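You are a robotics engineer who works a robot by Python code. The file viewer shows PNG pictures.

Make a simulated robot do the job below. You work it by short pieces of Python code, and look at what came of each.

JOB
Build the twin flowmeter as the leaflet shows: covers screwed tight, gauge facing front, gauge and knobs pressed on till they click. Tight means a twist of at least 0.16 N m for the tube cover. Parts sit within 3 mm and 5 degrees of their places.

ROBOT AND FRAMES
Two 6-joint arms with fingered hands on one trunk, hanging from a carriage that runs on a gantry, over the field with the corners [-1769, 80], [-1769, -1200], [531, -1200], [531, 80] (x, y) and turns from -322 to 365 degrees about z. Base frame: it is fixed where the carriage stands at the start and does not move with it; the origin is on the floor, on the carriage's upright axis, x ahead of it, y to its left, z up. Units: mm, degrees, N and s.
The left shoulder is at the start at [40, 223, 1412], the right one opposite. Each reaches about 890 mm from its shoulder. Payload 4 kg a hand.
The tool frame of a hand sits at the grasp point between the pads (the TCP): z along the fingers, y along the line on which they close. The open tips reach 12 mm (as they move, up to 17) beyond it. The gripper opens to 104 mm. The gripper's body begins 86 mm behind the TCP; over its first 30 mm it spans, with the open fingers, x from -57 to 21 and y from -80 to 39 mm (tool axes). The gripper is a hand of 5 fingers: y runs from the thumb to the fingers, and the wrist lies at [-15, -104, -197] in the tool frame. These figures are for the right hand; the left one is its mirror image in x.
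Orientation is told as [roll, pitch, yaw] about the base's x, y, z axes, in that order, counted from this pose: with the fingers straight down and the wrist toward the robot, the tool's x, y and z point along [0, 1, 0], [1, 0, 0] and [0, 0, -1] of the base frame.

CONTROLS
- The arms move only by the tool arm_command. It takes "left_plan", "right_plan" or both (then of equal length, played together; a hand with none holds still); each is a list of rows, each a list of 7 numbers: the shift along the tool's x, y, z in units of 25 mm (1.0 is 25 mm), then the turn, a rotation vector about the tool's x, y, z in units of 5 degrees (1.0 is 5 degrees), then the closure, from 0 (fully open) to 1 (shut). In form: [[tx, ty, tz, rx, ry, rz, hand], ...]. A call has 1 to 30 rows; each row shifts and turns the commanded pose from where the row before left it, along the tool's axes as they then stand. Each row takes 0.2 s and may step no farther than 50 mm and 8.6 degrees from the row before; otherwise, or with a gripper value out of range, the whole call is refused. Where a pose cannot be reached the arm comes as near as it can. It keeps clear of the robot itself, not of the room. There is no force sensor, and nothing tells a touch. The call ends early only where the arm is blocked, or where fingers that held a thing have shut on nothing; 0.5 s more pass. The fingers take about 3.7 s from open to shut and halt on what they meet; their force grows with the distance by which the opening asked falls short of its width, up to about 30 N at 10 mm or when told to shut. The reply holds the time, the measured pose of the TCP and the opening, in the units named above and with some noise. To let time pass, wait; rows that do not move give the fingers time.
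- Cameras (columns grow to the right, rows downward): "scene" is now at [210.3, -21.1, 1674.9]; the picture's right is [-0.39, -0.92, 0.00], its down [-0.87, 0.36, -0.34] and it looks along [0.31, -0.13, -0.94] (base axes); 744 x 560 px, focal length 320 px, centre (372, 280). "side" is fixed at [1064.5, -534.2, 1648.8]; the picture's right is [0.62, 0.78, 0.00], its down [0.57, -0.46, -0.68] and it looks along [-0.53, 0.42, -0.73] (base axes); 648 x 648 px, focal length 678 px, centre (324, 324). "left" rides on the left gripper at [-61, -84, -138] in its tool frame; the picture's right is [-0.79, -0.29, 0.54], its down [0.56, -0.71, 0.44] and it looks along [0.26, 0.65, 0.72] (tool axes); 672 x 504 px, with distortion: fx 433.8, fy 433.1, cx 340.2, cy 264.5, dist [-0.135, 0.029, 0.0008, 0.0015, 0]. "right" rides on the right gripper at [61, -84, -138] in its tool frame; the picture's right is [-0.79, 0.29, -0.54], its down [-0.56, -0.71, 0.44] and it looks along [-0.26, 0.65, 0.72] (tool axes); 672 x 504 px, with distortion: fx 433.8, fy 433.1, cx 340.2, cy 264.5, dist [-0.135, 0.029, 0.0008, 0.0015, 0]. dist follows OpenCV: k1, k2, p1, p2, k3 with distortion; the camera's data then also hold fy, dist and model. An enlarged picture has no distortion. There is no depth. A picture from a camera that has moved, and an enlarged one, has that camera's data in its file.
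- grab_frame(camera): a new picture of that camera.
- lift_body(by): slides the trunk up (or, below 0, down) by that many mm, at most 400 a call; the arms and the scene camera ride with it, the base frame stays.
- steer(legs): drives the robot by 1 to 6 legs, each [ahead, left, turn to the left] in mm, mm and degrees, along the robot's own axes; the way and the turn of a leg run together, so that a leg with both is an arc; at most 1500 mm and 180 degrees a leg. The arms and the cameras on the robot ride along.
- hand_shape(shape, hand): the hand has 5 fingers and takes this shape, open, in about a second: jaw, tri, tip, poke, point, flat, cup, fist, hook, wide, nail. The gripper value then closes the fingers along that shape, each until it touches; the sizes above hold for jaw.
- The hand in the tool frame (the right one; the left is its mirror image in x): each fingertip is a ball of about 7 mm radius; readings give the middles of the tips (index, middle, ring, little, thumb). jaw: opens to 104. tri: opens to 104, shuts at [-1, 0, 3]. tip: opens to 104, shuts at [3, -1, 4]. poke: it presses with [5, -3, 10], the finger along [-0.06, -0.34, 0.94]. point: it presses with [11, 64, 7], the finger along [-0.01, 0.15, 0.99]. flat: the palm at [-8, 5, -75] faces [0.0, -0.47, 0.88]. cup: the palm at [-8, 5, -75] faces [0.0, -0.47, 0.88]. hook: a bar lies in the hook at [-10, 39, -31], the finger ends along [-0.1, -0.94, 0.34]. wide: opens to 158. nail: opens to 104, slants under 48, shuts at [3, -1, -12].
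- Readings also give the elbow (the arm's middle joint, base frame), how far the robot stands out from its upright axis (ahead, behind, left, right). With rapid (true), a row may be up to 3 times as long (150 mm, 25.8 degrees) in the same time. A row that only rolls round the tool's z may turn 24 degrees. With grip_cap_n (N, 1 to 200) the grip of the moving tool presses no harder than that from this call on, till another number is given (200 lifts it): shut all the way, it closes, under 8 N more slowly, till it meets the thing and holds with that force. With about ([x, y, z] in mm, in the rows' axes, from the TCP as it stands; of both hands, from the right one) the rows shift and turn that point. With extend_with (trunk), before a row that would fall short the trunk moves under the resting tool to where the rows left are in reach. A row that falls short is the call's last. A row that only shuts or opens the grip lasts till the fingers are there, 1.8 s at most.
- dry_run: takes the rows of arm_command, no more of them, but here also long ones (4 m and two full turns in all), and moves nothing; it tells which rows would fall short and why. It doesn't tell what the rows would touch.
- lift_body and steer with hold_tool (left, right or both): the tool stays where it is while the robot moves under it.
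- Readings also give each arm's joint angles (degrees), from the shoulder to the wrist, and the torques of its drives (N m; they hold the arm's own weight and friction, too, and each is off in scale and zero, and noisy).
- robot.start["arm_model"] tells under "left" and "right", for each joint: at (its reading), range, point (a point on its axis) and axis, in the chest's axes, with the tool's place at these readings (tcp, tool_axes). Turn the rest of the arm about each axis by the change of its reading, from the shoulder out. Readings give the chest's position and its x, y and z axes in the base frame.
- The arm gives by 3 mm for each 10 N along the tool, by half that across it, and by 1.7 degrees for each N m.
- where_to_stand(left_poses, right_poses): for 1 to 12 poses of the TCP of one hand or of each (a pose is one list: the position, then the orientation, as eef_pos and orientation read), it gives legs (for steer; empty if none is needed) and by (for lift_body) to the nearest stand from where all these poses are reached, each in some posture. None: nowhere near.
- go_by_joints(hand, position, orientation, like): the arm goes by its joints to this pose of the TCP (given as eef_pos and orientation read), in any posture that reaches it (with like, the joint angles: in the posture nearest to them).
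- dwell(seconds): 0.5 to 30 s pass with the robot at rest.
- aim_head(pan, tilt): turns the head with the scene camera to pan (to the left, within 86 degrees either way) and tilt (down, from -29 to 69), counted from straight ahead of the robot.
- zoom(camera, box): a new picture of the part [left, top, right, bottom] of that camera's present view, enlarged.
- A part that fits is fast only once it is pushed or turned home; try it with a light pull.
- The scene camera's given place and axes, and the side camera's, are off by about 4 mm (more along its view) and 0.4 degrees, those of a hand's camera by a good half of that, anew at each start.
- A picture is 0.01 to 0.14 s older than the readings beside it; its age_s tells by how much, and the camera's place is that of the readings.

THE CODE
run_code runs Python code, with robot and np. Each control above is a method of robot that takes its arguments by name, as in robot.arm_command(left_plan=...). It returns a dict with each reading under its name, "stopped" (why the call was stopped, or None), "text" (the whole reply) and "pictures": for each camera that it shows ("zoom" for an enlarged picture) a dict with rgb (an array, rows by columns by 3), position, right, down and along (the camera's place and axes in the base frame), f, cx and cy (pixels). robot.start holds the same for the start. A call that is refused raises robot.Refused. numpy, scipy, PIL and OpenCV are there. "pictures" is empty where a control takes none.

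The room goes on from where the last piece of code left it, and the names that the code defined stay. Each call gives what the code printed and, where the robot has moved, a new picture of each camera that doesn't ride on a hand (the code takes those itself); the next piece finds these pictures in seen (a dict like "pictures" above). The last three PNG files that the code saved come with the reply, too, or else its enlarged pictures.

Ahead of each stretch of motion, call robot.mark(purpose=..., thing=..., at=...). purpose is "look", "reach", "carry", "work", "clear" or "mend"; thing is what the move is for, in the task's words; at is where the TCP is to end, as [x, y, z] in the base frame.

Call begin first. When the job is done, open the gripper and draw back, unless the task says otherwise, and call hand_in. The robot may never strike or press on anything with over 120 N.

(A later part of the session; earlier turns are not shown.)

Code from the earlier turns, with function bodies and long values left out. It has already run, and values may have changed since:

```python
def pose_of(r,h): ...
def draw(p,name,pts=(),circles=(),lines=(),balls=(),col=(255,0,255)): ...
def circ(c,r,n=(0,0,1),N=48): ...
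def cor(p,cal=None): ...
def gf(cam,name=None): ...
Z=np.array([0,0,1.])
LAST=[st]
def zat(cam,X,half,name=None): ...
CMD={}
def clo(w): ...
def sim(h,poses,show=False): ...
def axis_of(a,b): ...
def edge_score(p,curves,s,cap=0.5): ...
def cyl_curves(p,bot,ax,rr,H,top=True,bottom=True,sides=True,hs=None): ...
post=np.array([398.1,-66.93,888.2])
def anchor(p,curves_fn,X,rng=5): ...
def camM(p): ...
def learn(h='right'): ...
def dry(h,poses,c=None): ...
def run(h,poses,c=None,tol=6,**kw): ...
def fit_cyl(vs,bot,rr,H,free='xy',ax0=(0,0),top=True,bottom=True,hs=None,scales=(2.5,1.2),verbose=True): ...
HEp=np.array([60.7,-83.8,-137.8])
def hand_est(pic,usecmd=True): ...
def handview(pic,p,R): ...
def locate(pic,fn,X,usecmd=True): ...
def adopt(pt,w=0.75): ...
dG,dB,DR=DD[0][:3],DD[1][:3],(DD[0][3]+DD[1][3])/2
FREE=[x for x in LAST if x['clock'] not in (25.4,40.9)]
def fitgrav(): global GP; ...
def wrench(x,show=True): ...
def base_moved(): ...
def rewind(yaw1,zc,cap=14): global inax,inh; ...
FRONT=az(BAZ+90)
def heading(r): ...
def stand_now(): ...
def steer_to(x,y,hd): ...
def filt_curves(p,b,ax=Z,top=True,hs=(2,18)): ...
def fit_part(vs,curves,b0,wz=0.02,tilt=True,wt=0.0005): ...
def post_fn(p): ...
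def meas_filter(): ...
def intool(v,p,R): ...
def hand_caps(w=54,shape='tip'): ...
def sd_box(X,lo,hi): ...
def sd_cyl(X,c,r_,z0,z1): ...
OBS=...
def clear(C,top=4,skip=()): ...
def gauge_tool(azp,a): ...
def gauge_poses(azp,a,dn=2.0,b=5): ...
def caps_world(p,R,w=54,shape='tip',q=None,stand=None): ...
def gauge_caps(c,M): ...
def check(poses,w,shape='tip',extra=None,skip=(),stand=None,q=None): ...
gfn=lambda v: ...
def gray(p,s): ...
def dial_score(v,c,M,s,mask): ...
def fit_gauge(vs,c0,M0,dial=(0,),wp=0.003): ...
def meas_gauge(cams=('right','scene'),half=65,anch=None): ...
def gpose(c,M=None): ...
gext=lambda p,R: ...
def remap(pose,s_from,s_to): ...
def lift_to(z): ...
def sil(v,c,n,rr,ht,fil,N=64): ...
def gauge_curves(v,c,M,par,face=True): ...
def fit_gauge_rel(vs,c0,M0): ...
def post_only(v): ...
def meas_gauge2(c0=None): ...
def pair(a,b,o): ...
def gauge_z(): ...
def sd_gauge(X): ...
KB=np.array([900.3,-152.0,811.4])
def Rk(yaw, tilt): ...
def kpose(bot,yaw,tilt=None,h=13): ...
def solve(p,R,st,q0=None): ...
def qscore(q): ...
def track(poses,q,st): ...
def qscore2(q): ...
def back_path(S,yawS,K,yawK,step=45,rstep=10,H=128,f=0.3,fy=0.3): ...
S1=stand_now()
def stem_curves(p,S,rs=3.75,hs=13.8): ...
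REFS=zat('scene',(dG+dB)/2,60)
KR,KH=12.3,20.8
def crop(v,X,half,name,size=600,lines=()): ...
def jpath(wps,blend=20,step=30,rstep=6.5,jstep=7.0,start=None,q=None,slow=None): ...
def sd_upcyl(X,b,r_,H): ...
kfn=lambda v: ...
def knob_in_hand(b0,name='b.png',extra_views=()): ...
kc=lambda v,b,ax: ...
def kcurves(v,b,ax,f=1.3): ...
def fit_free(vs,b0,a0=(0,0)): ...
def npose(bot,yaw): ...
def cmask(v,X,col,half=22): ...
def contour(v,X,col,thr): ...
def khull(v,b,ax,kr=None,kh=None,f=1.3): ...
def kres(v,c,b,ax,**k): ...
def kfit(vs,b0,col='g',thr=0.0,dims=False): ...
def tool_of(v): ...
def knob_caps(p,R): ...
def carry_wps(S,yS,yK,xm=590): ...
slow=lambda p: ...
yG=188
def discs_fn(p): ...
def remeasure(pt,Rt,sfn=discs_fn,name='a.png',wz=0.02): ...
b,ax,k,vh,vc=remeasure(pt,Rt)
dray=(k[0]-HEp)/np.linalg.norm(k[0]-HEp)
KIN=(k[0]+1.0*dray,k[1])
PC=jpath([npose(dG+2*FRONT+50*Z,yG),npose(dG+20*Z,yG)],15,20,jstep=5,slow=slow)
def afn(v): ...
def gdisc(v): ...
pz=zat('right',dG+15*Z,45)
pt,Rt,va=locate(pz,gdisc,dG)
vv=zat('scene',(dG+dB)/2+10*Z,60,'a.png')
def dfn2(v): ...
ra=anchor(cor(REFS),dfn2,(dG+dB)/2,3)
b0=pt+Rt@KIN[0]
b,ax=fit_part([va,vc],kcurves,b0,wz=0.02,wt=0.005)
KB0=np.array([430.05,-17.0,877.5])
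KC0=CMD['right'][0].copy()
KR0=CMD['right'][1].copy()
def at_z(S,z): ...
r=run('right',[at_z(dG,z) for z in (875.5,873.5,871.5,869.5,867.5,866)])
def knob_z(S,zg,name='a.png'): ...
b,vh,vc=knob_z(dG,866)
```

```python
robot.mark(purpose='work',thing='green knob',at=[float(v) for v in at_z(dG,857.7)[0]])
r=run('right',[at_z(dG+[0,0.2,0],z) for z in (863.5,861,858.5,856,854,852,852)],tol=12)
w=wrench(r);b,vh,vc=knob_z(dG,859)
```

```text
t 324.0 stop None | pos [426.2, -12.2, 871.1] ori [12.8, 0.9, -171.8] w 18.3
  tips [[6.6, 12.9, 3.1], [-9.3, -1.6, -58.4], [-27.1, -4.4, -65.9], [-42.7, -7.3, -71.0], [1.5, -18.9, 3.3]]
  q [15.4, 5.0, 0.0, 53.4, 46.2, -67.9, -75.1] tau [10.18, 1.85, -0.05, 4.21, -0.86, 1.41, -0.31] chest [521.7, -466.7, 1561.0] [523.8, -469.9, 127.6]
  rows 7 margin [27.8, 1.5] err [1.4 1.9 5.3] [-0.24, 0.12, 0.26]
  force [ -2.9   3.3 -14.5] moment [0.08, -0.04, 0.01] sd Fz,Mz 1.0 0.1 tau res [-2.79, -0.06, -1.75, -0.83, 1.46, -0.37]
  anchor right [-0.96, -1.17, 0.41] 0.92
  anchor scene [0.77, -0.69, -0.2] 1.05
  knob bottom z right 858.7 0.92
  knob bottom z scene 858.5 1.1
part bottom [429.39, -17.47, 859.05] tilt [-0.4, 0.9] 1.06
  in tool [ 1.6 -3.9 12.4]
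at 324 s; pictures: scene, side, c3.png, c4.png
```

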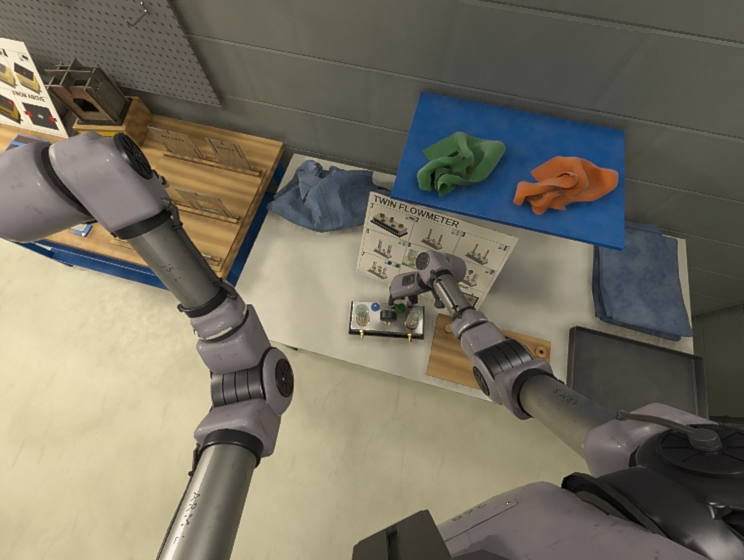

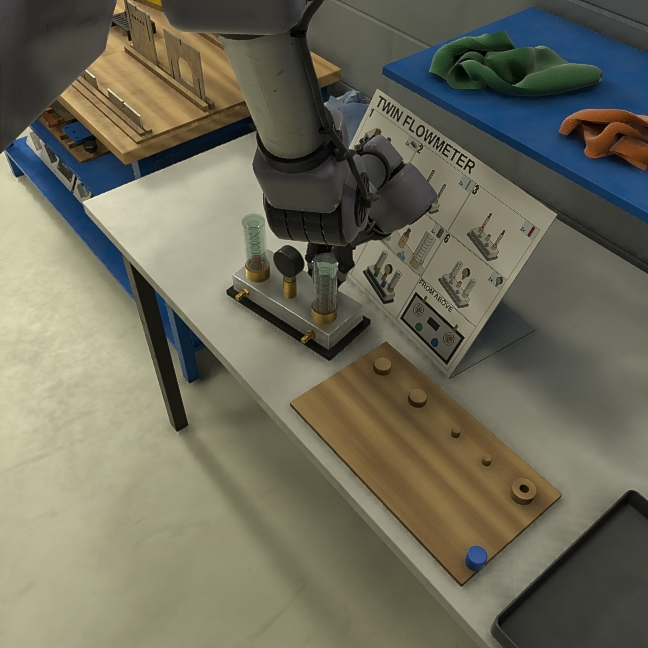

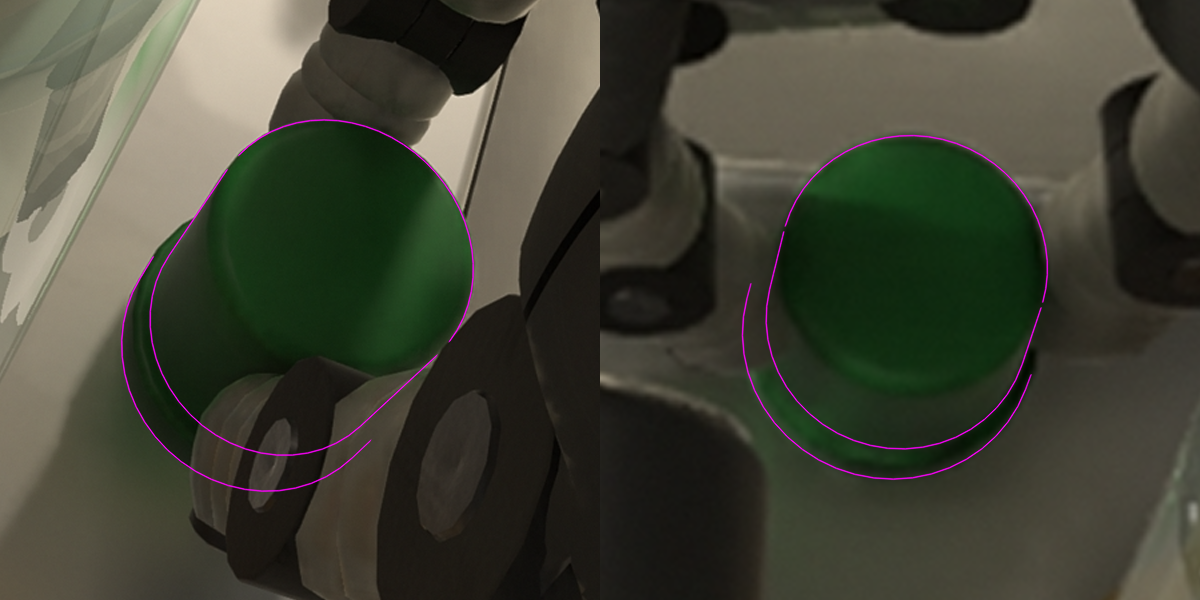

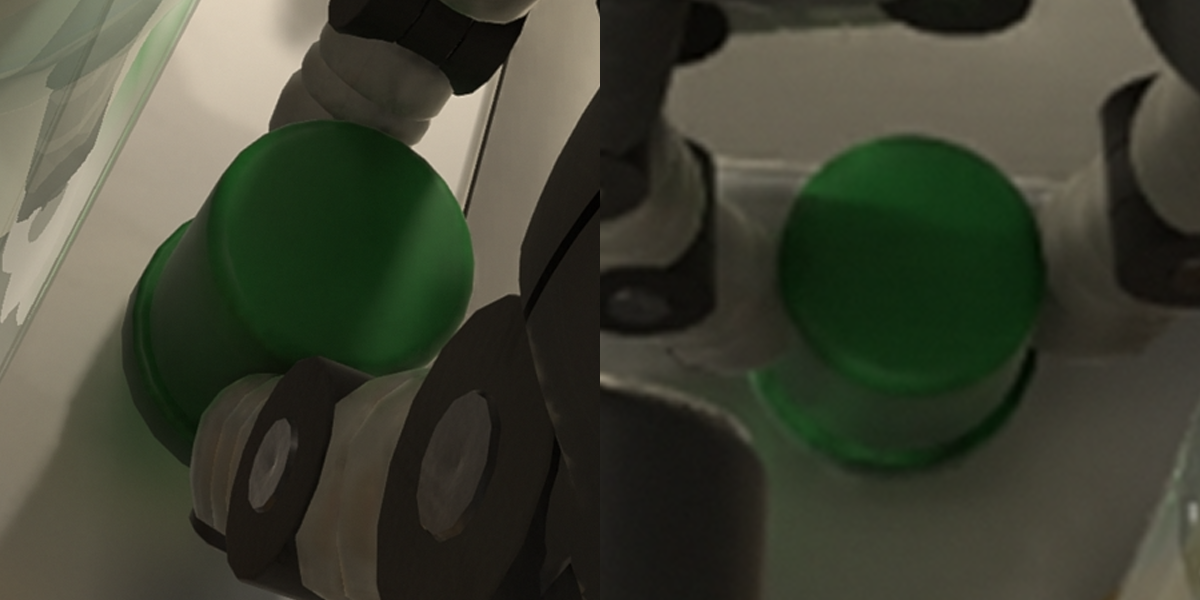

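```python
VHp=vh
r=run('right',[at_z(dG+[0,0.2,0],z) for z in (855,857.5,859,860)],tol=12)
w=wrench(r);b,vh,vc=knob_z(dG,859)
```

```text
t 325.0 stop None | pos [427.0, -14.1, 871.7] ori [12.7, 1.1, -171.9] w 17.9
  tips [[7.4, 12.4, 3.5], [-9.3, -1.6, -58.4], [-27.1, -4.4, -65.9], [-42.7, -7.3, -71.0], [0.2, -18.6, 2.7]]
  q [14.5, 5.1, 0.0, 55.4, 45.8, -68.3, -74.3] tau [13.55, 1.78, 0.02, 6.86, 0.27, -0.54, 0.17] chest [521.4, -466.8, 1560.5] [523.7, -469.8, 127.6]
  rows 4 margin [27.7, 1.1] err [ 2.2  0.  -2.1] [-0.12, -0.06, 0.16]
  force [ 0.9 -1.3  5.1] moment [-0.0, 0.01, 0.01] sd Fz,Mz 1.0 0.1 tau res [0.78, -0.16, 0.82, 0.31, -0.51, 0.11]
  anchor right [-1.46, -0.41, 0.71] 0.94
  anchor scene [0.83, -0.79, -0.23] 1.05
  knob bottom z right 858.6 0.85
  knob bottom z scene 858.3 1.08
part bottom [429.39, -17.47, 858.93] tilt [-0.2, 1.0] 1.05
  in tool [ 0.  -3.4 13.9]
at 325 s; pictures: scene, side, c3.png, c4.png
```

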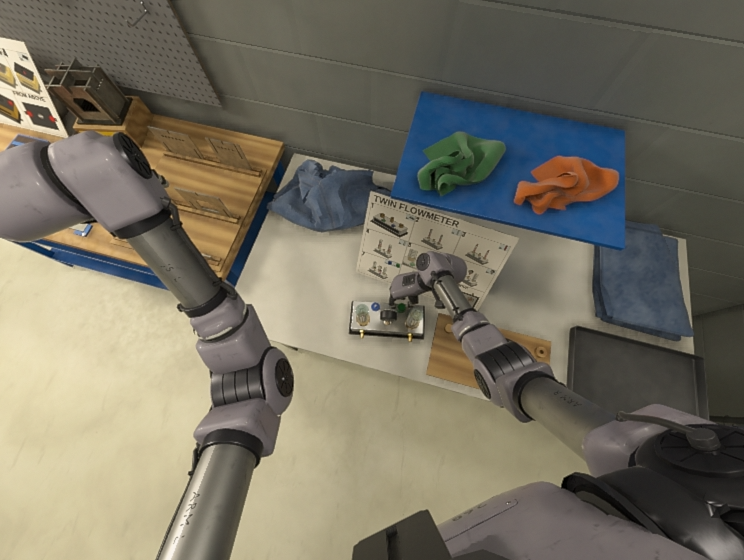

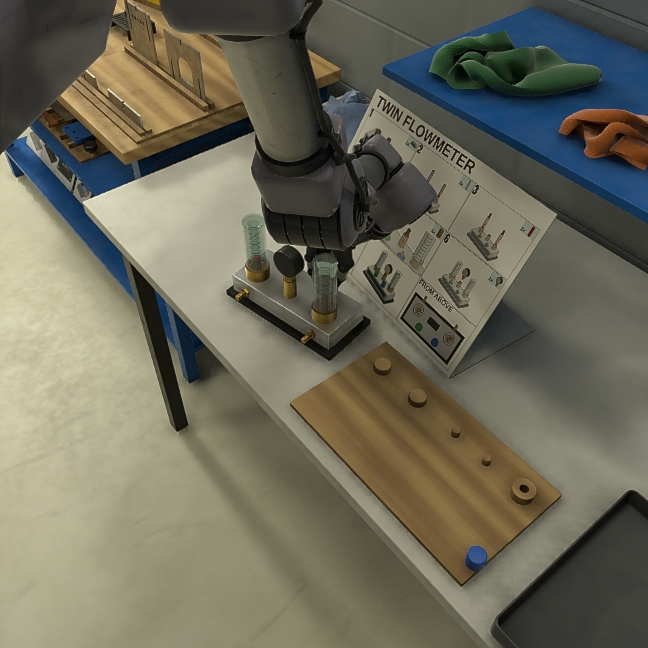

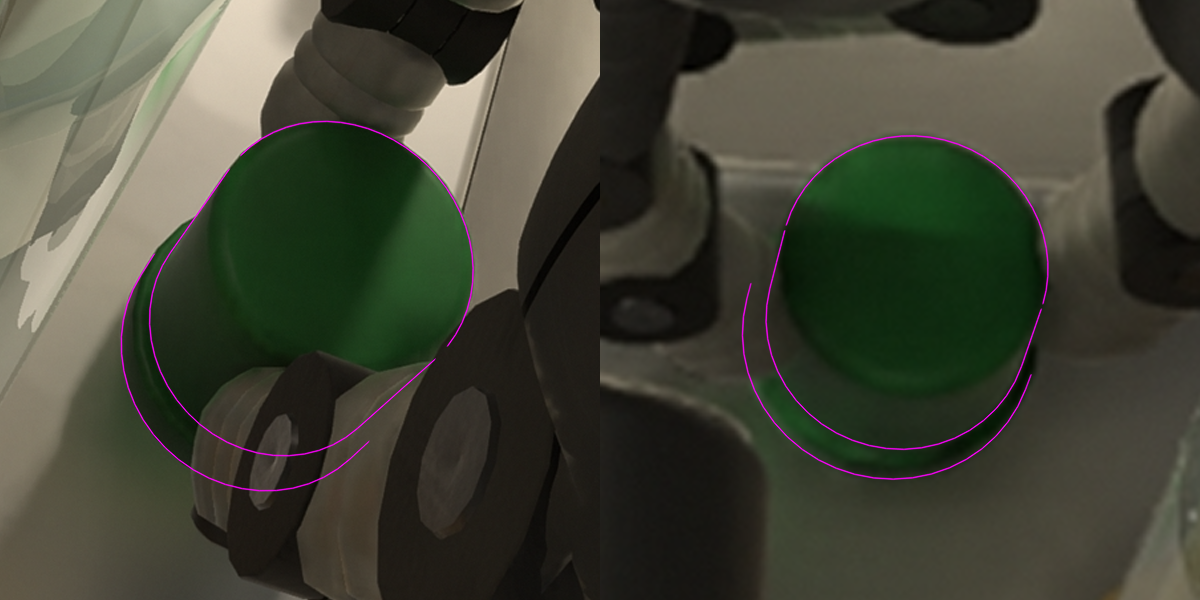

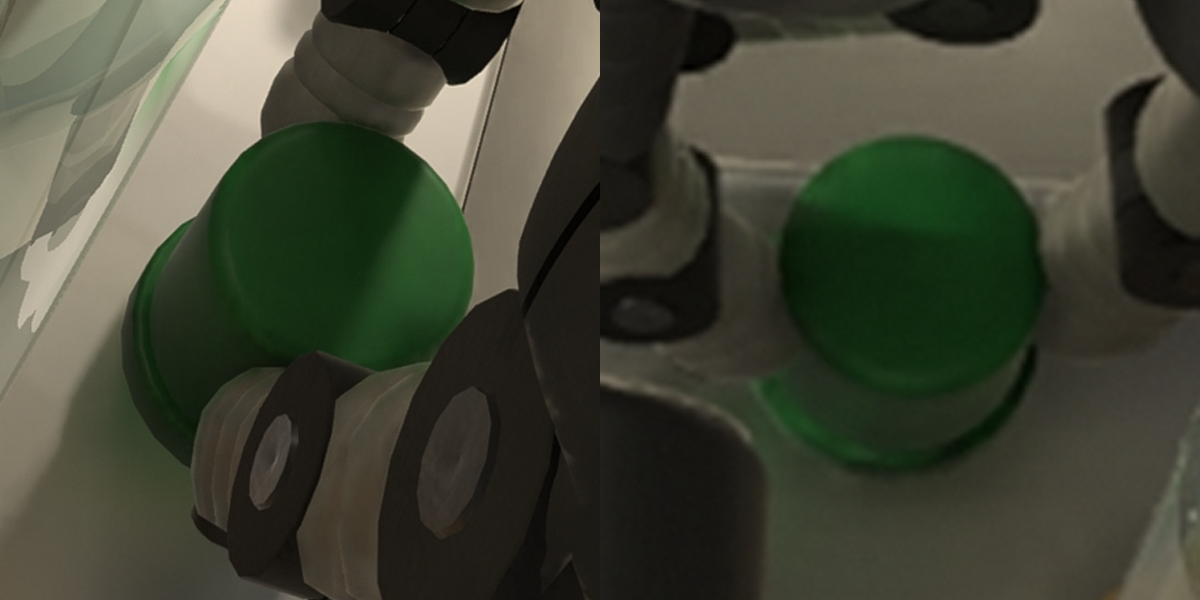

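```python
OBS['green']=lambda X:sd_upcyl(X,dG,KR,21.7)
n0=at_z(dG+[0,0.2,0],858.3)
slow=lambda p: min(np.interp(np.linalg.norm(p-KB),[30,90,160,250],[8,14,24,36]),np.interp(np.linalg.norm(p-dG),[20,60,200,300],[12,20,28,36]))
for YKB in (128,134,140):
    W=[(n0[0]+3*FRONT+55*Z,None),(n0[0]+22*FRONT+140*Z,None),kpose([600,0,1000],yG-0.1*(yG-YKB)),kpose(KB+[-8,4,80],YKB+2),kpose(KB+22*Z,YKB)]
    PD=jpath(W,[15,45,80,30],36,jstep=7,slow=slow,start=n0);Q=track(PD+[kpose(KB,YKB)],np.array(LAST[-1]['right_joint angles']),S1)
    print(YKB,len(PD),Q.min(0),Q.max(0),Q[-1],check(PD,40,skip=('green','stems')))
YKB=136
W=[(n0[0]+3*FRONT+55*Z,None),(n0[0]+22*FRONT+140*Z,None),kpose([600,0,1000],yG-0.1*(yG-YKB)),kpose(KB+[-8,4,80],YKB+2),kpose(KB+22*Z,YKB)]
PD=jpath(W,[15,45,80,30],36,jstep=7,slow=slow,start=n0);Q=track(PD,np.array(LAST[-1]['right_joint angles']),S1)
for (p_,R_),q_ in zip(PD,Q): print(p_,q_,clear(caps_world(p_,R_,42,'tip',q_,S1),2))
```

```text
128 37 [ -53.2    5.     0.    35.2   43.7  -87.2 -112.2] [ 14.   55.9   0.  103.2 162.  -21.4 -49.1] [ -29.    36.9    0.    35.2  148.1  -47.5 -112.2] [(12.9, 'blue', 'thumb', 36), (14.8, 'blue', 'thumb', 35), (16.2, 'block', 'index', 0), (19.4, 'blue', 'thumb', 34)]
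134 36 [ -52.1    5.     0.    32.1   43.7  -87.2 -113.9] [ 14.   55.8   0.  102.7 155.7 -24.7 -50.9] [ -26.2   37.2    0.    32.1  142.8  -51.6 -113.9] [(12.9, 'blue', 'thumb', 35), (14.8, 'blue', 'thumb', 34), (16.2, 'block', 'index', 0), (19.3, 'blue', 'thumb', 33)]
140 35 [ -50.9    5.     0.    28.    43.7  -87.3 -116.4] [ 14.   55.7   0.  102.2 149.7 -28.2 -51.3] [ -22.7   37.3    0.    28.   137.5  -55.9 -116.4] [(12.9, 'blue', 'thumb', 34), (14.7, 'blue', 'thumb', 33), (16.2, 'block', 'index', 0), (19.3, 'blue', 'thumb', 32)]
[424.7 -13.8 878. ] [ 14.    5.    0.   56.9  45.4 -68.9 -73.2] [(6.2, 'green', 'thumb'), (14.8, 'stems', 'thumb')]
[424.6 -13.1 891.4] [ 12.5   5.1   0.   61.7  44.7 -71.2 -70.7] [(9.3, 'green', 'thumb'), (19.4, 'covG', 'thumb')]
[424.4 -12.2 907.5] [ 10.9   5.4   0.   66.9  44.2 -73.8 -68. ] [(20.2, 'covG', 'thumb'), (21.5, 'gauge', 'index')]
[424.1 -10.6 926.7] [  9.6   5.7   0.   72.3  43.7 -76.7 -65.1] [(21.9, 'covG', 'thumb'), (23.2, 'gauge', 'index')]
[423.4  -6.8 947. ] [  9.    6.1   0.   76.9  43.7 -79.6 -62.4] [(25.8, 'covG', 'thumb'), (27.1, 'gauge', 'index')]
[422.5  -2.1 968.4] [  8.7   6.7   0.   81.1  43.8 -82.5 -59.7] [(31.3, 'covG', 'thumb'), (34.9, 'gauge', 'index')]
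[425.3   2.7 990.7] [  8.3   7.8   0.   85.4  44.6 -85.4 -56.9] [(39.2, 'covG', 'thumb'), (50.7, 'gauge', 'index')]
[ 441.1    6.1 1007.9] [  6.7  10.6   0.   90.1  47.4 -87.3 -54.4] [(49.2, 'covG', 'thumb'), (57.4, 'shelf', 'wrist')]
[ 465.3    6.6 1013.1] [  3.8  14.6   0.   93.4  51.4 -86.5 -52.6] [(49.6, 'covG', 'index'), (59.2, 'shelf', 'wrist')]
[ 490.7    6.1 1013.6] [  0.8  18.7   0.   95.6  55.5 -84.8 -51.8] [(43.8, 'covG', 'index'), (60.1, 'shelf', 'wrist')]
[ 516.7    5.6 1014.2] [ -2.3  23.1   0.   97.4  59.9 -82.4 -51.2] [(45.8, 'covG', 'index'), (61.0, 'shelf', 'wrist')]
[ 543.3    4.3 1014.1] [ -5.6  27.8   0.   98.8  64.5 -79.4 -51. ] [(54.8, 'covG', 'index'), (62.5, 'shelf', 'wrist')]
[ 570.7    1.  1012.4] [ -9.5  32.6   0.   99.8  69.2 -75.7 -51.5] [(65.4, 'shelf', 'wrist'), (69.3, 'covG', 'index')]
[ 598.7   -4.8 1008.8] [-13.7  37.2   0.  100.4  74.  -71.4 -52.7] [(70.2, 'shelf', 'wrist'), (77.7, 'cloth', 'wrist')]
[ 622.   -11.5 1004.2] [-18.6  41.2   0.  101.3  77.6 -65.2 -52.2] [(80.3, 'shelf', 'wrist'), (89.8, 'cloth', 'wrist')]
[642.7 -19.1 998.8] [-23.7  44.7   0.  102.1  80.7 -58.5 -51.3] [(93.5, 'shelf', 'wrist'), (104.7, 'cloth', 'wrist')]
[664.2 -28.8 991.9] [-28.8  47.7   0.  102.5  83.9 -51.7 -51.4] [(109.1, 'shelf', 'wrist'), (112.5, 'leaflet', 'little')]
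[687.4 -40.4 983.4] [-34.   50.3   0.  102.3  87.7 -44.9 -52.5] [(116.9, 'leaflet', 'little'), (127.6, 'shelf', 'wrist')]
[712.9 -53.2 974. ] [-39.2  52.7   0.  101.4  93.  -38.1 -55.1] [(127.8, 'leaflet', 'little'), (149.1, 'shelf', 'wrist')]
[738.1 -65.9 964.7] [-43.5  54.3   0.   99.8  99.8 -32.5 -59.5] [(143.0, 'board', 'thumb'), (144.2, 'leaflet', 'little')]
[757.8 -75.7 957.5] [-46.2  55.2   0.   97.9 106.6 -29.1 -64.6] [(135.8, 'board', 'thumb'), (144.8, 'table', 'thumb')]
[774.2 -84.  951.5] [-48.1  55.7   0.   95.8 113.3 -27.1 -70. ] [(129.8, 'board', 'thumb'), (138.8, 'table', 'thumb')]
[788.9 -91.3 946.1] [-49.4  55.8   0.   93.5 120.1 -26.1 -75.7] [(124.4, 'board', 'thumb'), (131.8, 'blue', 'thumb')]
[803.1 -98.5 940.8] [-50.3  55.6   0.   90.8 126.8 -25.9 -81.6] [(118.3, 'blue', 'thumb'), (119.1, 'board', 'thumb')]
[ 818.  -106.   935.4] [-51.   55.2   0.   87.7 133.5 -26.3 -87.6] [(105.1, 'blue', 'thumb'), (113.7, 'board', 'thumb')]
[ 834.7 -114.4  929.2] [-51.5  54.4   0.   84.  140.2 -27.5 -93.8] [(92.0, 'blue', 'thumb'), (107.5, 'board', 'thumb')]
[ 851.3 -122.7  923.1] [-51.7  53.2   0.   80.  145.8 -29.2 -99. ] [(81.3, 'blue', 'thumb'), (101.4, 'board', 'thumb')]
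[ 866.3 -130.2  917.6] [ -51.6   52.1    0.    76.2  150.   -31.1 -102.9] [(74.4, 'blue', 'thumb'), (95.9, 'board', 'thumb')]
[ 879.5 -136.9  911.3] [ -51.3   50.6    0.    72.4  153.7  -32.5 -105.8] [(68.1, 'blue', 'thumb'), (87.4, 'tray', 'thumb')]
[ 889.4 -141.8  901.9] [ -49.6   48.6    0.    68.3  153.5  -34.9 -107. ] [(58.7, 'blue', 'thumb'), (74.1, 'tray', 'thumb')]
[ 895.4 -144.9  890.6] [ -46.9   46.6    0.    64.   151.5  -37.3 -107.4] [(48.1, 'blue', 'thumb'), (61.8, 'tray', 'thumb')]
[ 898.3 -146.3  879.1] [ -44.    44.7    0.    59.8  149.4  -39.5 -107.7] [(37.4, 'blue', 'thumb'), (51.8, 'tray', 'thumb')]
[ 899.8 -147.1  868.3] [ -41.1   43.1    0.    55.7  147.6  -41.4 -108.2] [(27.8, 'blue', 'thumb'), (44.3, 'tray', 'thumb')]
[ 901.2 -147.8  858.6] [ -38.3   41.6    0.    51.5  146.2  -43.4 -108.9] [(19.8, 'blue', 'thumb'), (37.9, 'board', 'index')]
[ 902.1 -148.2  852.3] [ -36.3   40.7    0.    48.4  145.3  -44.9 -109.6] [(15.4, 'blue', 'thumb'), (31.6, 'board', 'index')]
[ 902.5 -148.4  849.3] [ -35.3   40.3    0.    46.8  144.9  -45.6 -110. ] [(13.7, 'blue', 'thumb'), (28.6, 'board', 'index')]
at 325 s; pictures: none, as the robot has not moved
```

```python
YKB=140
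PU=jpath([(n0[0]+3*FRONT+55*Z,None),(n0[0]+18*FRONT+115*Z,None)],15,24,slow=slow,start=n0)
robot.mark(purpose='clear',thing='green knob',at=[float(v) for v in PU[-1][0]])
c40=clo(40)
r=run('right',[n0,n0]+PU,[1.0]+[c40]*(len(PU)+1));learn();FREE.append(r)
assert r['right_gripper_width']>33
pz=zat('right',(dG+dB)/2,70,'a.png');PGZ=pz;PGP=hand_est(pz)
W=[(n0[0]+22*FRONT+140*Z+[15,0,0],None),kpose([600,-5,1000],yG-0.1*(yG-YKB)),kpose(KB+[-8,4,90],YKB+2),kpose(KB+32*Z,YKB)]
PD=jpath(W,[30,80,30],36,jstep=7,slow=slow);print(len(PD),check(PD,42))
robot.mark(purpose='reach',thing='blue knob',at=[float(v) for v in kpose(KB,YKB)[0]])
r=run('right',PD);learn();FREE.append(r)
kfn=lambda v:kcurves(v,KB,Z)
pz=zat('right',KB+15*Z,50)
pt,Rt,va=locate(pz,kfn,KB+10*Z)
print('true tcp',pt,'cmd',CMD['right'][0],'meas',pose_of(r,'right')[0])
tips=np.array(r['right_fingertips']);bl=[(pt+Rt@tips[i],7) for i in (0,4)]
draw(va,'b.png',lines=kfn(va),balls=bl)
vc=anchor(cor(zat('scene',KB+20*Z,50)),kfn,KB+10*Z,3);draw(vc,'c.png',lines=kfn(vc),balls=bl)
```

```text
t 328.4 stop None | pos [422.0, 5.3, 989.0] ori [12.7, 1.0, -171.9] w 41.6
  tips [[8.2, 26.2, 3.5], [-10.2, -3.6, -46.7], [-25.7, -7.3, -55.6], [-42.3, -10.0, -62.2], [-0.4, -29.4, 3.1]]
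  q [9.0, 7.6, 0.0, 84.4, 44.6, -85.3, -57.4] tau [12.24, 3.02, -0.1, 6.62, -0.04, 0.14, 0.0] chest [521.5, -466.8, 1560.8] [523.7, -469.9, 127.6]
  rows 10 margin [27.8, 5.2] err [0.6 1.8 1.9] [-0.13, 0.04, 0.16]
29 [(21.1, 'blue', 'thumb', 28), (23.7, 'blue', 'thumb', 27), (29.4, 'blue', 'thumb', 26), (39.0, 'blue', 'thumb', 25)]
t 334.6 stop None | pos [903.9, -149.1, 858.6] ori [13.9, -0.1, 140.1] w 41.6
  tips [[8.2, 26.2, 3.5], [-10.2, -3.6, -46.7], [-25.7, -7.3, -55.6], [-42.3, -10.0, -62.2], [-0.4, -29.4, 3.1]]
  q [-37.5, 42.0, 0.0, 50.7, 143.6, -45.9, -109.8] tau [-4.93, 10.95, 0.16, -0.19, 0.05, -0.49, -0.02] chest [521.5, -466.8, 1560.8] [523.7, -469.9, 127.6]
  rows 29 margin [10.3, 6.8] err [ 1.6 -0.8 -0.7] [0.14, 0.01, 0.1]
  anchor right [-1.5, -0.59, 0.21] 0.95
true tcp [ 902.1 -149.3  858.8] cmd [ 902.5 -148.4  859.1] meas [ 903.9 -149.1  858.6]
  anchor scene [0.49, -0.44, 0.18] 1.19
at 335 s; pictures: scene, side, a.png, b.png, c.png
```

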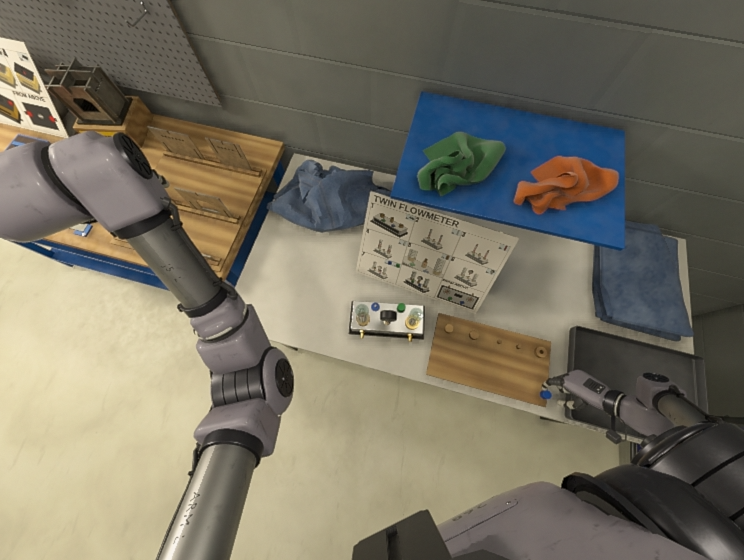

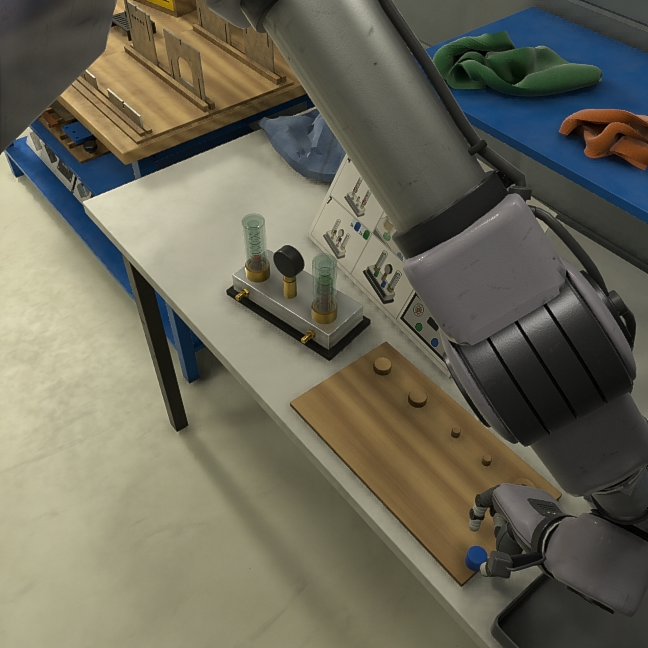

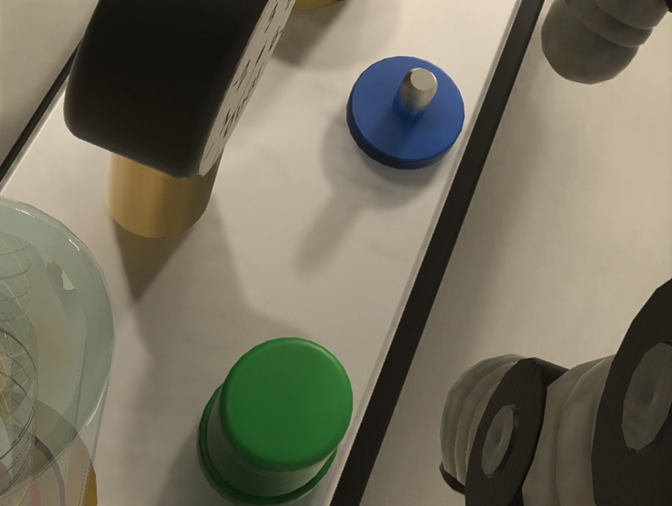

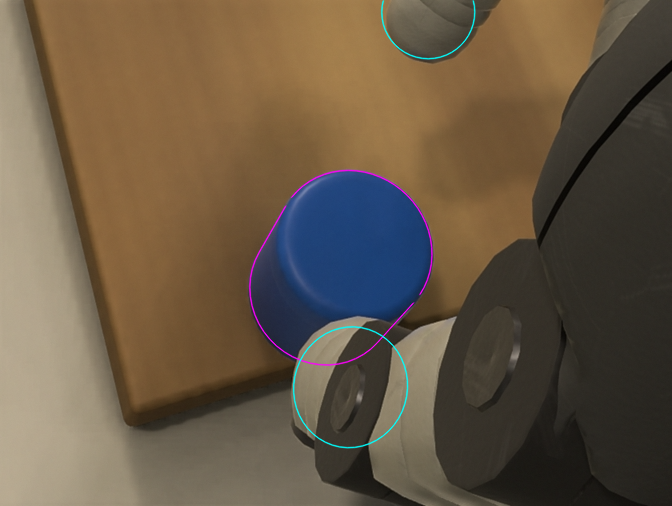

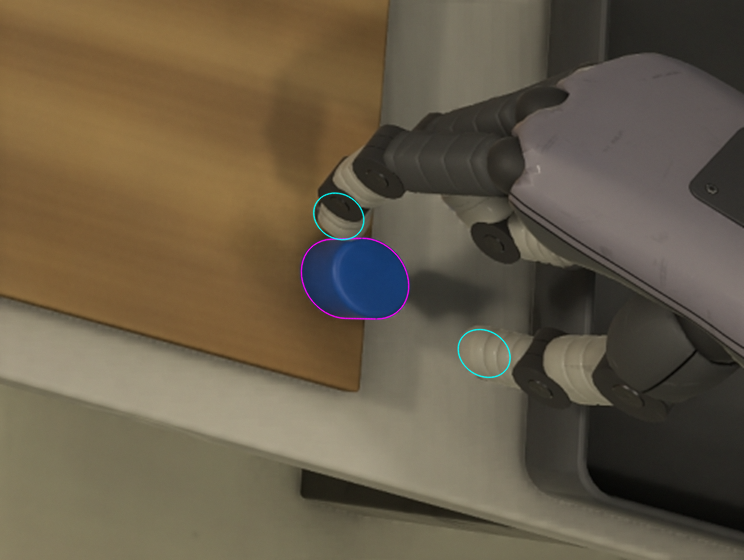

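```python
adopt(pt);OFFK=np.array([3.3,-2.0,3.7])
g=kpose(KB,YKB,h=12.8)
P=jpath([g],step=10,jstep=5);print(len(P),check(P,42,skip=('board',)))
r=run('right',P+[g,g],[CMD['right'][2]]*len(P)+[1,1],grip_cap_n=20)
wrench(r)
pz=zat('right',KB+10*Z,35);p,R=hand_est(pz);v=handview(pz,p,R)
vs=cor(zat('side',KB+15*Z,45));vc=cor(zat('scene',KB+15*Z,50))
x=fit_free([v,vs,vc],KB+[0.5,0,0.1])
for i,(w,n) in enumerate(zip((v,vs,vc),'abc')):
    b=np.r_[x[2+2*i:4+2*i],811.5];crop(w,b+10*Z,30,n+'.png',lines=kcurves(w,b,axis_of(*x[:2])))
KIN=(R.T@(np.r_[x[2:4],811.5]-p),R.T@axis_of(*x[:2]));print(np.round(KIN,3).tolist())
```

```text
6 [(7.8, 'blue', 'thumb', 5), (7.9, 'blue', 'thumb', 4), (8.0, 'blue', 'thumb', 3), (8.4, 'blue', 'thumb', 2)]
t 338.1 stop None | pos [903.9, -145.4, 829.0] ori [13.9, -0.1, 140.2] w 19.8
  tips [[7.3, 16.4, 4.2], [-10.2, -4.3, -54.8], [-27.1, -6.5, -62.7], [-42.0, -10.1, -67.1], [-2.9, -15.1, 1.8]]
  q [-23.2, 37.5, 0.0, 28.9, 137.7, -55.7, -116.1] tau [-4.01, 12.57, -0.44, -0.77, 0.0, -0.5, 0.0] chest [521.5, -466.8, 1560.8] [523.7, -469.9, 127.6]
  rows 8 margin [21.4, 4.7] err [2.5 2.2 2. ] [0.14, 0.01, 0.2]
  force [ 0.2  0.  -0. ] moment [0.05, 0.0, 0.01] sd Fz,Mz 1.0 0.08 tau res [-0.11, 0.08, -0.08, 0.01, 0.03, -0.06]
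tilt [1.3 0.4] bottoms [ 900.  -148.3  898.8 -148.5  899.3 -148.9] 0.96
[[-0.819, 1.187, 16.256], [0.223, -0.012, -0.975]]
at 338 s; pictures: scene, side, a.png, b.png, c.png
```

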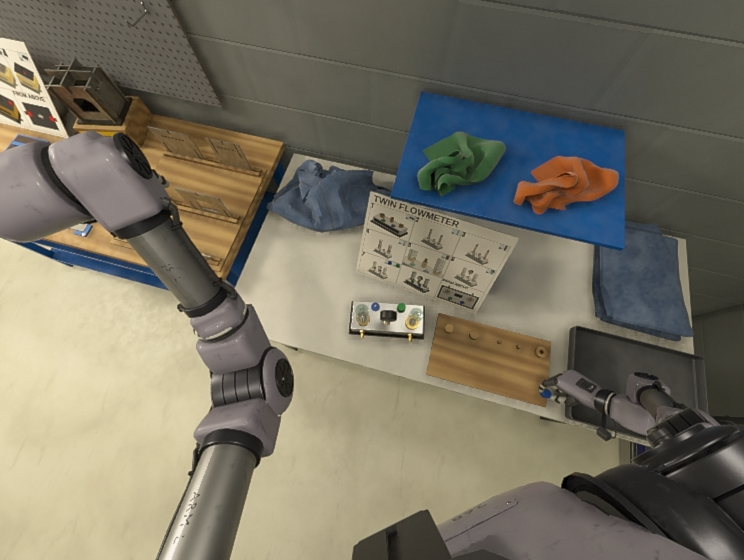

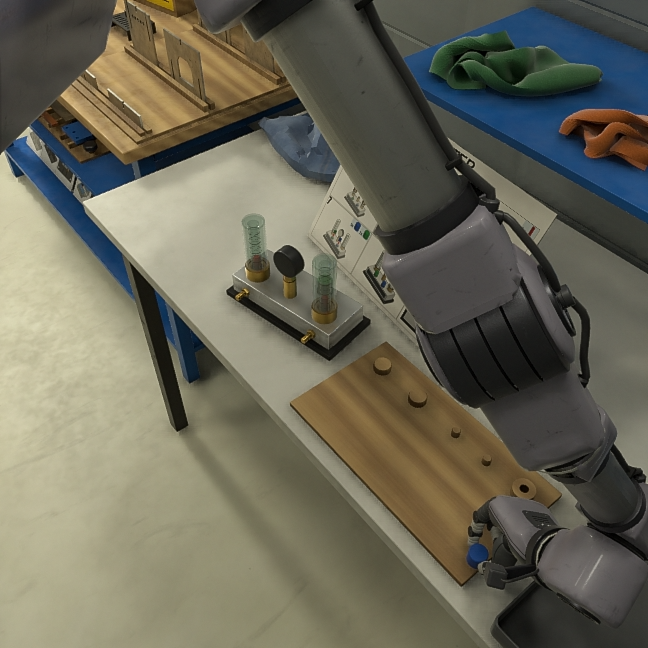

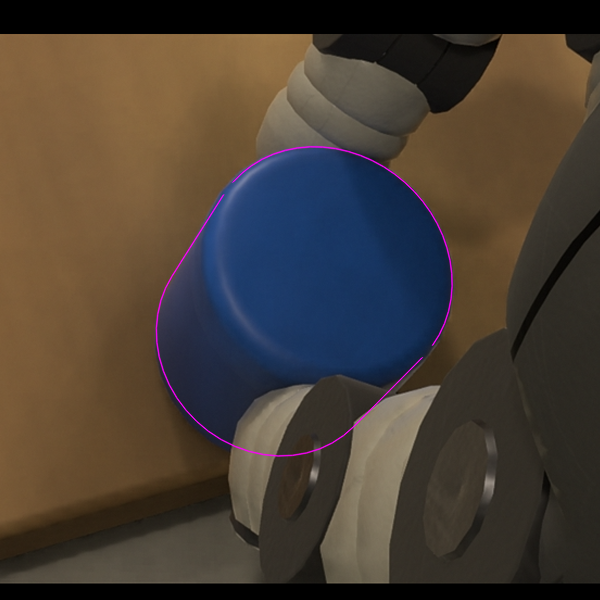

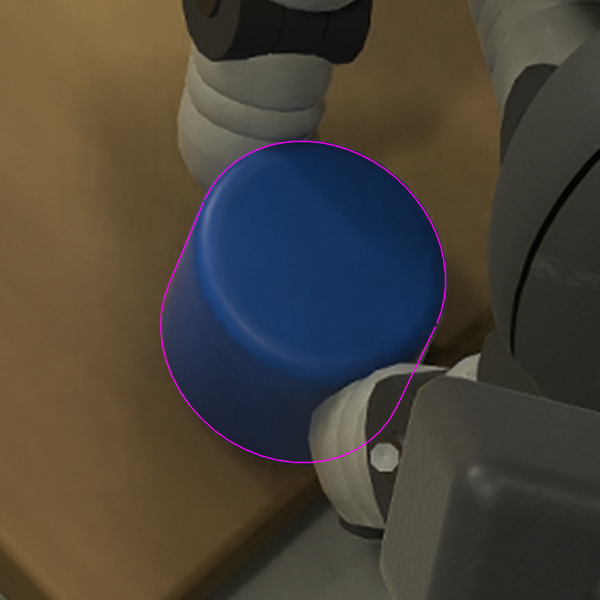

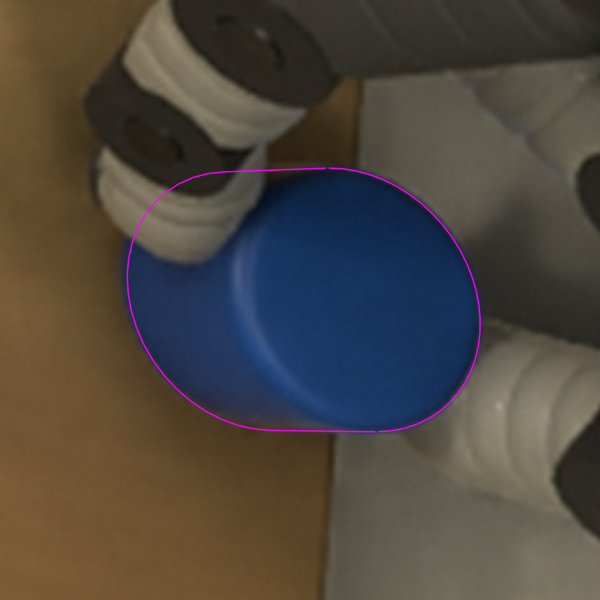

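```python
for y in (172,176,180,184):
    p,R=npose(dB-5*Z,y);q=solve(p,R,S1,np.array([15.6,-2,0,53.6,40,-57,-60]));print(y,q,clear(caps_world(p,R,40,'tip',q,S1),3,('stems','block')))
yB=179
slow=lambda p: 12 if p[2]<850 else np.interp(np.linalg.norm(p-dB),[30,100,200,300],[8,16,28,38])
W=[(CMD['right'][0]+45*Z,CMD['right'][1]),npose([590,0,1005],yB-0.1*(yB-YKB)),npose([440,8,1005],yB),npose(dB+22*FRONT+135*Z,yB),npose(dB+14*FRONT+105*Z,yB)]
PC=jpath(W,[30,80,50,35],38,jstep=7.5,slow=slow);print(len(PC),sim('right',PC),dry('right',PC[:30]))
Q=track(PC,np.array(LAST[-1]['right_joint angles']),S1)
for (p_,R_),q_ in zip(PC,Q): print(p_,q_,clear(caps_world(p_,R_,22,'tip',q_,S1)+knob_caps(p_,R_),2,('blue',)))
```

```text
172 [ 14.3  -2.5   0.   54.8  38.  -55.  -58.3] [(13.6, 'gauge', 'thumb'), (15.3, 'post', 'thumb'), (18.2, 'colB', 'index')]
176 [ 16.1  -2.2   0.   52.2  39.1 -57.  -62.4] [(16.3, 'colB', 'index'), (16.9, 'gauge', 'thumb'), (17.8, 'post', 'thumb')]
180 [ 18.2  -2.    0.   49.2  39.9 -58.8 -66.4] [(14.5, 'colB', 'index'), (16.5, 'covB', 'index'), (20.2, 'gauge', 'thumb')]
184 [ 20.4  -1.9   0.   45.8  40.6 -60.4 -70.4] [(12.7, 'colB', 'index'), (14.2, 'covB', 'index'), (21.8, 'green', 'thumb')]
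29 (np.float64(19.3), np.float64(7.3)) every row is in reach
right fingertips at the last pose, as now bent (base frame): [[334.0, -23.0, 976.0], [354.0, 6.0, 1031.0], [357.0, 25.0, 1035.0], [360.0, 40.0, 1035.0], [365.0, -13.0, 977.0]]
[ 901.4 -147.6  830.3] [ -25.2   37.8    0.    32.4  138.2  -53.9 -114.8] [(2.3, 'board', 'knob'), (11.3, 'table', 'knob')]
[ 901.4 -147.6  839.4] [ -30.    39.1    0.    40.1  139.8  -50.4 -112.2] [(11.4, 'board', 'knob'), (20.4, 'table', 'knob')]
[ 901.3 -147.6  851.3] [ -34.8   40.7    0.    47.3  141.8  -47.1 -110.2] [(23.4, 'board', 'knob'), (32.4, 'table', 'knob')]
[ 897.6 -145.7  865.4] [ -39.4   42.8    0.    54.7  143.9  -43.3 -108.1] [(37.5, 'board', 'knob'), (46.5, 'table', 'knob')]
[ 886.1 -140.2  878.3] [ -43.    44.9    0.    62.   144.1  -39.3 -105.3] [(50.4, 'board', 'knob'), (59.4, 'table', 'knob')]
[ 866.2 -130.5  888.9] [ -44.7   46.7    0.    69.4  139.9  -35.7 -100.6] [(61.0, 'board', 'knob'), (70.0, 'table', 'knob')]
[ 842.9 -119.2  900.1] [-45.9  48.5   0.   76.6 134.1 -32.1 -94.1] [(72.2, 'board', 'knob'), (81.2, 'table', 'knob')]
[ 821.5 -108.9  910.4] [-46.4  49.7   0.   82.5 127.3 -29.7 -86.9] [(82.5, 'board', 'knob'), (91.5, 'table', 'knob')]
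[802.7 -99.7 919.4] [-46.4  50.5   0.   87.2 120.1 -28.4 -79.7] [(91.6, 'board', 'knob'), (100.6, 'table', 'knob')]
[785.1 -91.2 927.9] [-45.9  50.9   0.   91.  113.  -28.1 -72.8] [(100.0, 'board', 'knob'), (109.0, 'table', 'knob')]
[767.3 -82.6 936.4] [-45.   51.    0.   94.3 105.8 -28.7 -66.1] [(108.6, 'board', 'knob'), (117.6, 'table', 'knob')]
[747.5 -73.  945.9] [-43.6  50.8   0.   97.3  98.5 -30.3 -59.7] [(118.1, 'board', 'knob'), (127.1, 'table', 'knob')]
[723.6 -61.4 957.4] [-41.   50.2   0.  100.2  91.3 -33.6 -53.5] [(129.6, 'board', 'knob'), (132.9, 'leaflet', 'little')]
[693.8 -47.  971.8] [-36.9  48.8   0.  102.8  84.4 -39.2 -48.2] [(118.7, 'leaflet', 'little'), (144.0, 'board', 'knob')]
[663.5 -32.3 986.3] [-31.6  46.6   0.  104.4  79.3 -46.1 -44.9] [(112.8, 'leaflet', 'little'), (126.0, 'shelf', 'wrist')]
[636.3 -19.9 998.5] [-26.1  43.8   0.  105.1  75.6 -53.4 -43.7] [(108.6, 'shelf', 'wrist'), (110.9, 'leaflet', 'little')]
[ 611.8  -10.9 1007.1] [-20.7  40.3   0.  104.8  72.5 -60.6 -44.2] [(95.2, 'shelf', 'wrist'), (103.6, 'cloth', 'wrist')]
[ 581.5   -2.5 1014.7] [-15.2  35.5   0.  104.4  68.1 -67.1 -43.4] [(85.6, 'covG', 'index'), (86.2, 'shelf', 'wrist')]
[ 548.6    3.6 1019.5] [-10.1  29.8   0.  103.4  63.  -72.6 -42.5] [(67.7, 'covG', 'index'), (81.0, 'shelf', 'wrist')]
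[ 517.2    6.7 1021. ] [ -5.7  24.2   0.  101.8  58.1 -76.9 -42.7] [(55.0, 'covG', 'knob'), (77.6, 'shelf', 'wrist')]
[ 487.6    8.3 1021. ] [ -1.8  19.1   0.   99.6  53.5 -80.1 -43.5] [(46.9, 'covG', 'knob'), (74.9, 'shelf', 'wrist')]
[ 459.7    8.6 1020.4] [  1.6  14.5   0.   97.1  49.4 -82.3 -44.6] [(46.3, 'covG', 'knob'), (73.1, 'shelf', 'wrist')]
[ 433.5    7.1 1019. ] [  4.3  10.3   0.   94.7  45.5 -83.4 -45.5] [(51.5, 'covG', 'knob'), (73.2, 'shelf', 'wrist')]
[ 409.2    4.1 1016.8] [  6.5   6.6   0.   92.3  41.8 -83.6 -46. ] [(61.2, 'covG', 'thumb'), (67.3, 'gauge', 'knob')]
[ 386.3   -0.2 1014. ] [  8.3   3.2   0.   89.9  38.5 -83.3 -46.6] [(63.1, 'gauge', 'knob'), (70.0, 'covG', 'thumb')]
[ 364.9   -4.8 1009.9] [ 10.    0.1   0.   87.1  35.5 -82.5 -47.2] [(58.0, 'covB', 'knob'), (61.9, 'gauge', 'knob')]
[349.  -10.6 998.3] [ 11.1  -2.1   0.   83.5  33.5 -80.3 -48.5] [(42.8, 'covB', 'knob'), (57.0, 'gauge', 'knob')]
[348.8 -14.1 985.2] [ 11.   -2.3   0.   81.3  33.5 -78.3 -49.7] [(35.5, 'covB', 'index'), (47.2, 'gauge', 'knob')]
[349.1 -15.8 979. ] [ 10.9  -2.4   0.   80.3  33.6 -77.4 -50.4] [(32.4, 'covB', 'index'), (42.9, 'gauge', 'knob')]
at 338 s; pictures: scene, side
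```

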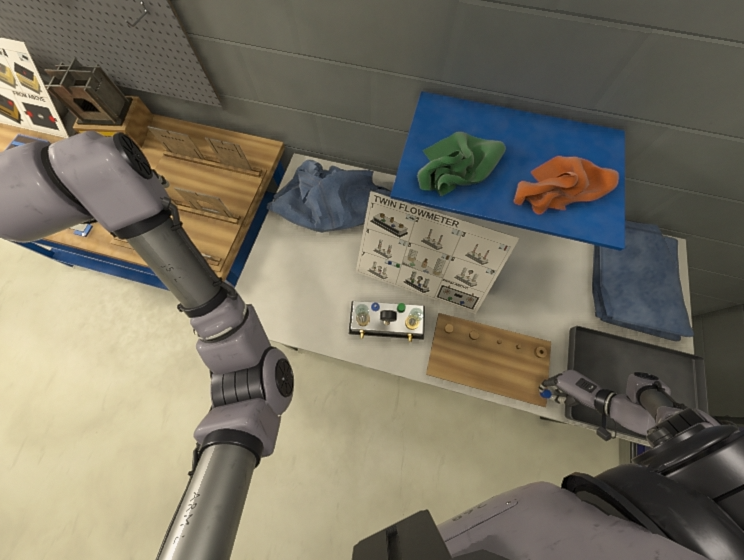

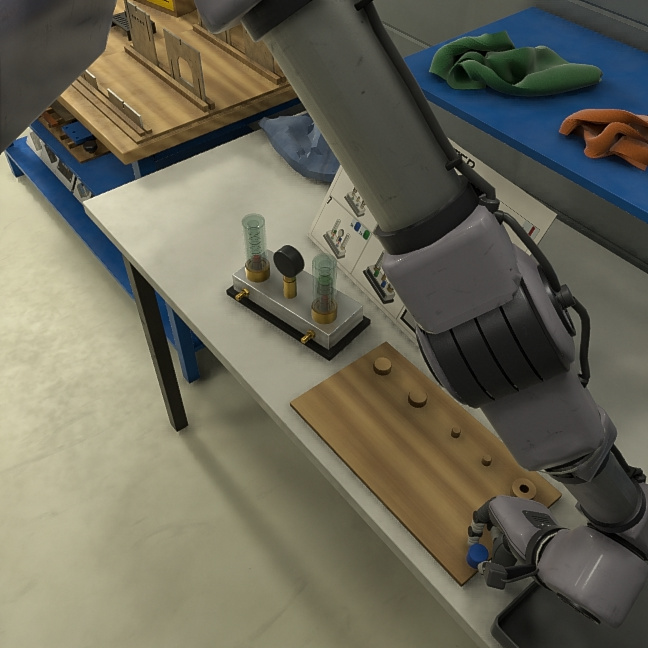

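```python
yB=177
W=[(CMD['right'][0]+45*Z,CMD['right'][1]),npose([590,0,1005],yB-0.05*(yB-YKB)),npose([440,8,1005],yB),npose(dB+22*FRONT+135*Z,yB),npose(dB+14*FRONT+105*Z,yB)]
PC=jpath(W,[30,80,50,35],38,jstep=7.5,slow=slow);print(len(PC),check(PC[3:],22,'tip',knob_caps,('blue',)))
robot.mark(purpose='carry',thing='blue knob',at=[float(v) for v in npose(dB,yB)[0]])
r=run('right',PC);learn();FREE.append(r)
def bfn(v): return cyl_curves(v,dB-5.5*Z,Z,DR,5.5)+stem_curves(v,dB,3.75,14.3)
def sfnB(v): return bfn(v)+cyl_curves(v,dG-5.5*Z,Z,DR,5.5,top=False)
pz=zat('right',dB+40*Z,80);pt,Rt,va=locate(pz,bfn,dB)
print('true tcp',pt,'cmd',CMD['right'][0])
b,ax,k,vh,vc=remeasure(pt,Rt,sfnB)
import os
for f in ('c1.png','c2.png'): os.remove(f)
draw(va,'b.png',lines=bfn(va)+kcurves(va,b,ax))
```

```text
29 [(33.0, 'covB', 'index', 25), (36.0, 'covB', 'index', 24), (37.5, 'board', 'knob', 0), (42.8, 'covB', 'knob', 23)]
t 344.5 stop None | pos [350.0, -15.3, 977.5] ori [12.7, 0.5, 177.2] w 20.0
  tips [[7.3, 16.4, 4.2], [-10.1, -3.1, -58.5], [-26.8, -4.0, -65.8], [-43.5, -7.9, -70.0], [0.1, -16.1, 2.1]]
  q [10.1, -2.5, 0.0, 81.4, 33.2, -76.4, -48.9] tau [11.98, -0.89, 0.0, 7.12, -0.17, 0.2, 0.06] chest [521.5, -466.8, 1560.8] [523.7, -469.9, 127.6]
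  rows 29 margin [19.3, 7.3] err [ 0.8  0.5 -1.5] [0.17, 0.17, 0.21]
  anchor right [-1.09, -0.31, 0.31] 1.23
true tcp [348.8 -15.8 978.3] cmd [349.3 -15.7 978.7]
  anchor scene [0.89, -0.76, -0.22] 1.28
part bottom [349.73, -20.45, 964.89] tilt [-0.9, -0.1] 1.32
tilt [-0.3  0.6] bottoms [349.6 -20.6 349.7 -20.7] 1.38
KIN [[1.534, -1.066, 14.077], [0.223, 0.006, -0.975]] was [[-0.819, 1.187, 16.256], [0.223, -0.012, -0.975]]
  tip 0 height 11.0 radial [3.3, 17.4, 0.9] 17.73
  tip 4 height 11.3 radial [-3.9, -15.1, -1.0] 15.64
at 345 s; pictures: scene, side, a.png, b.png
```

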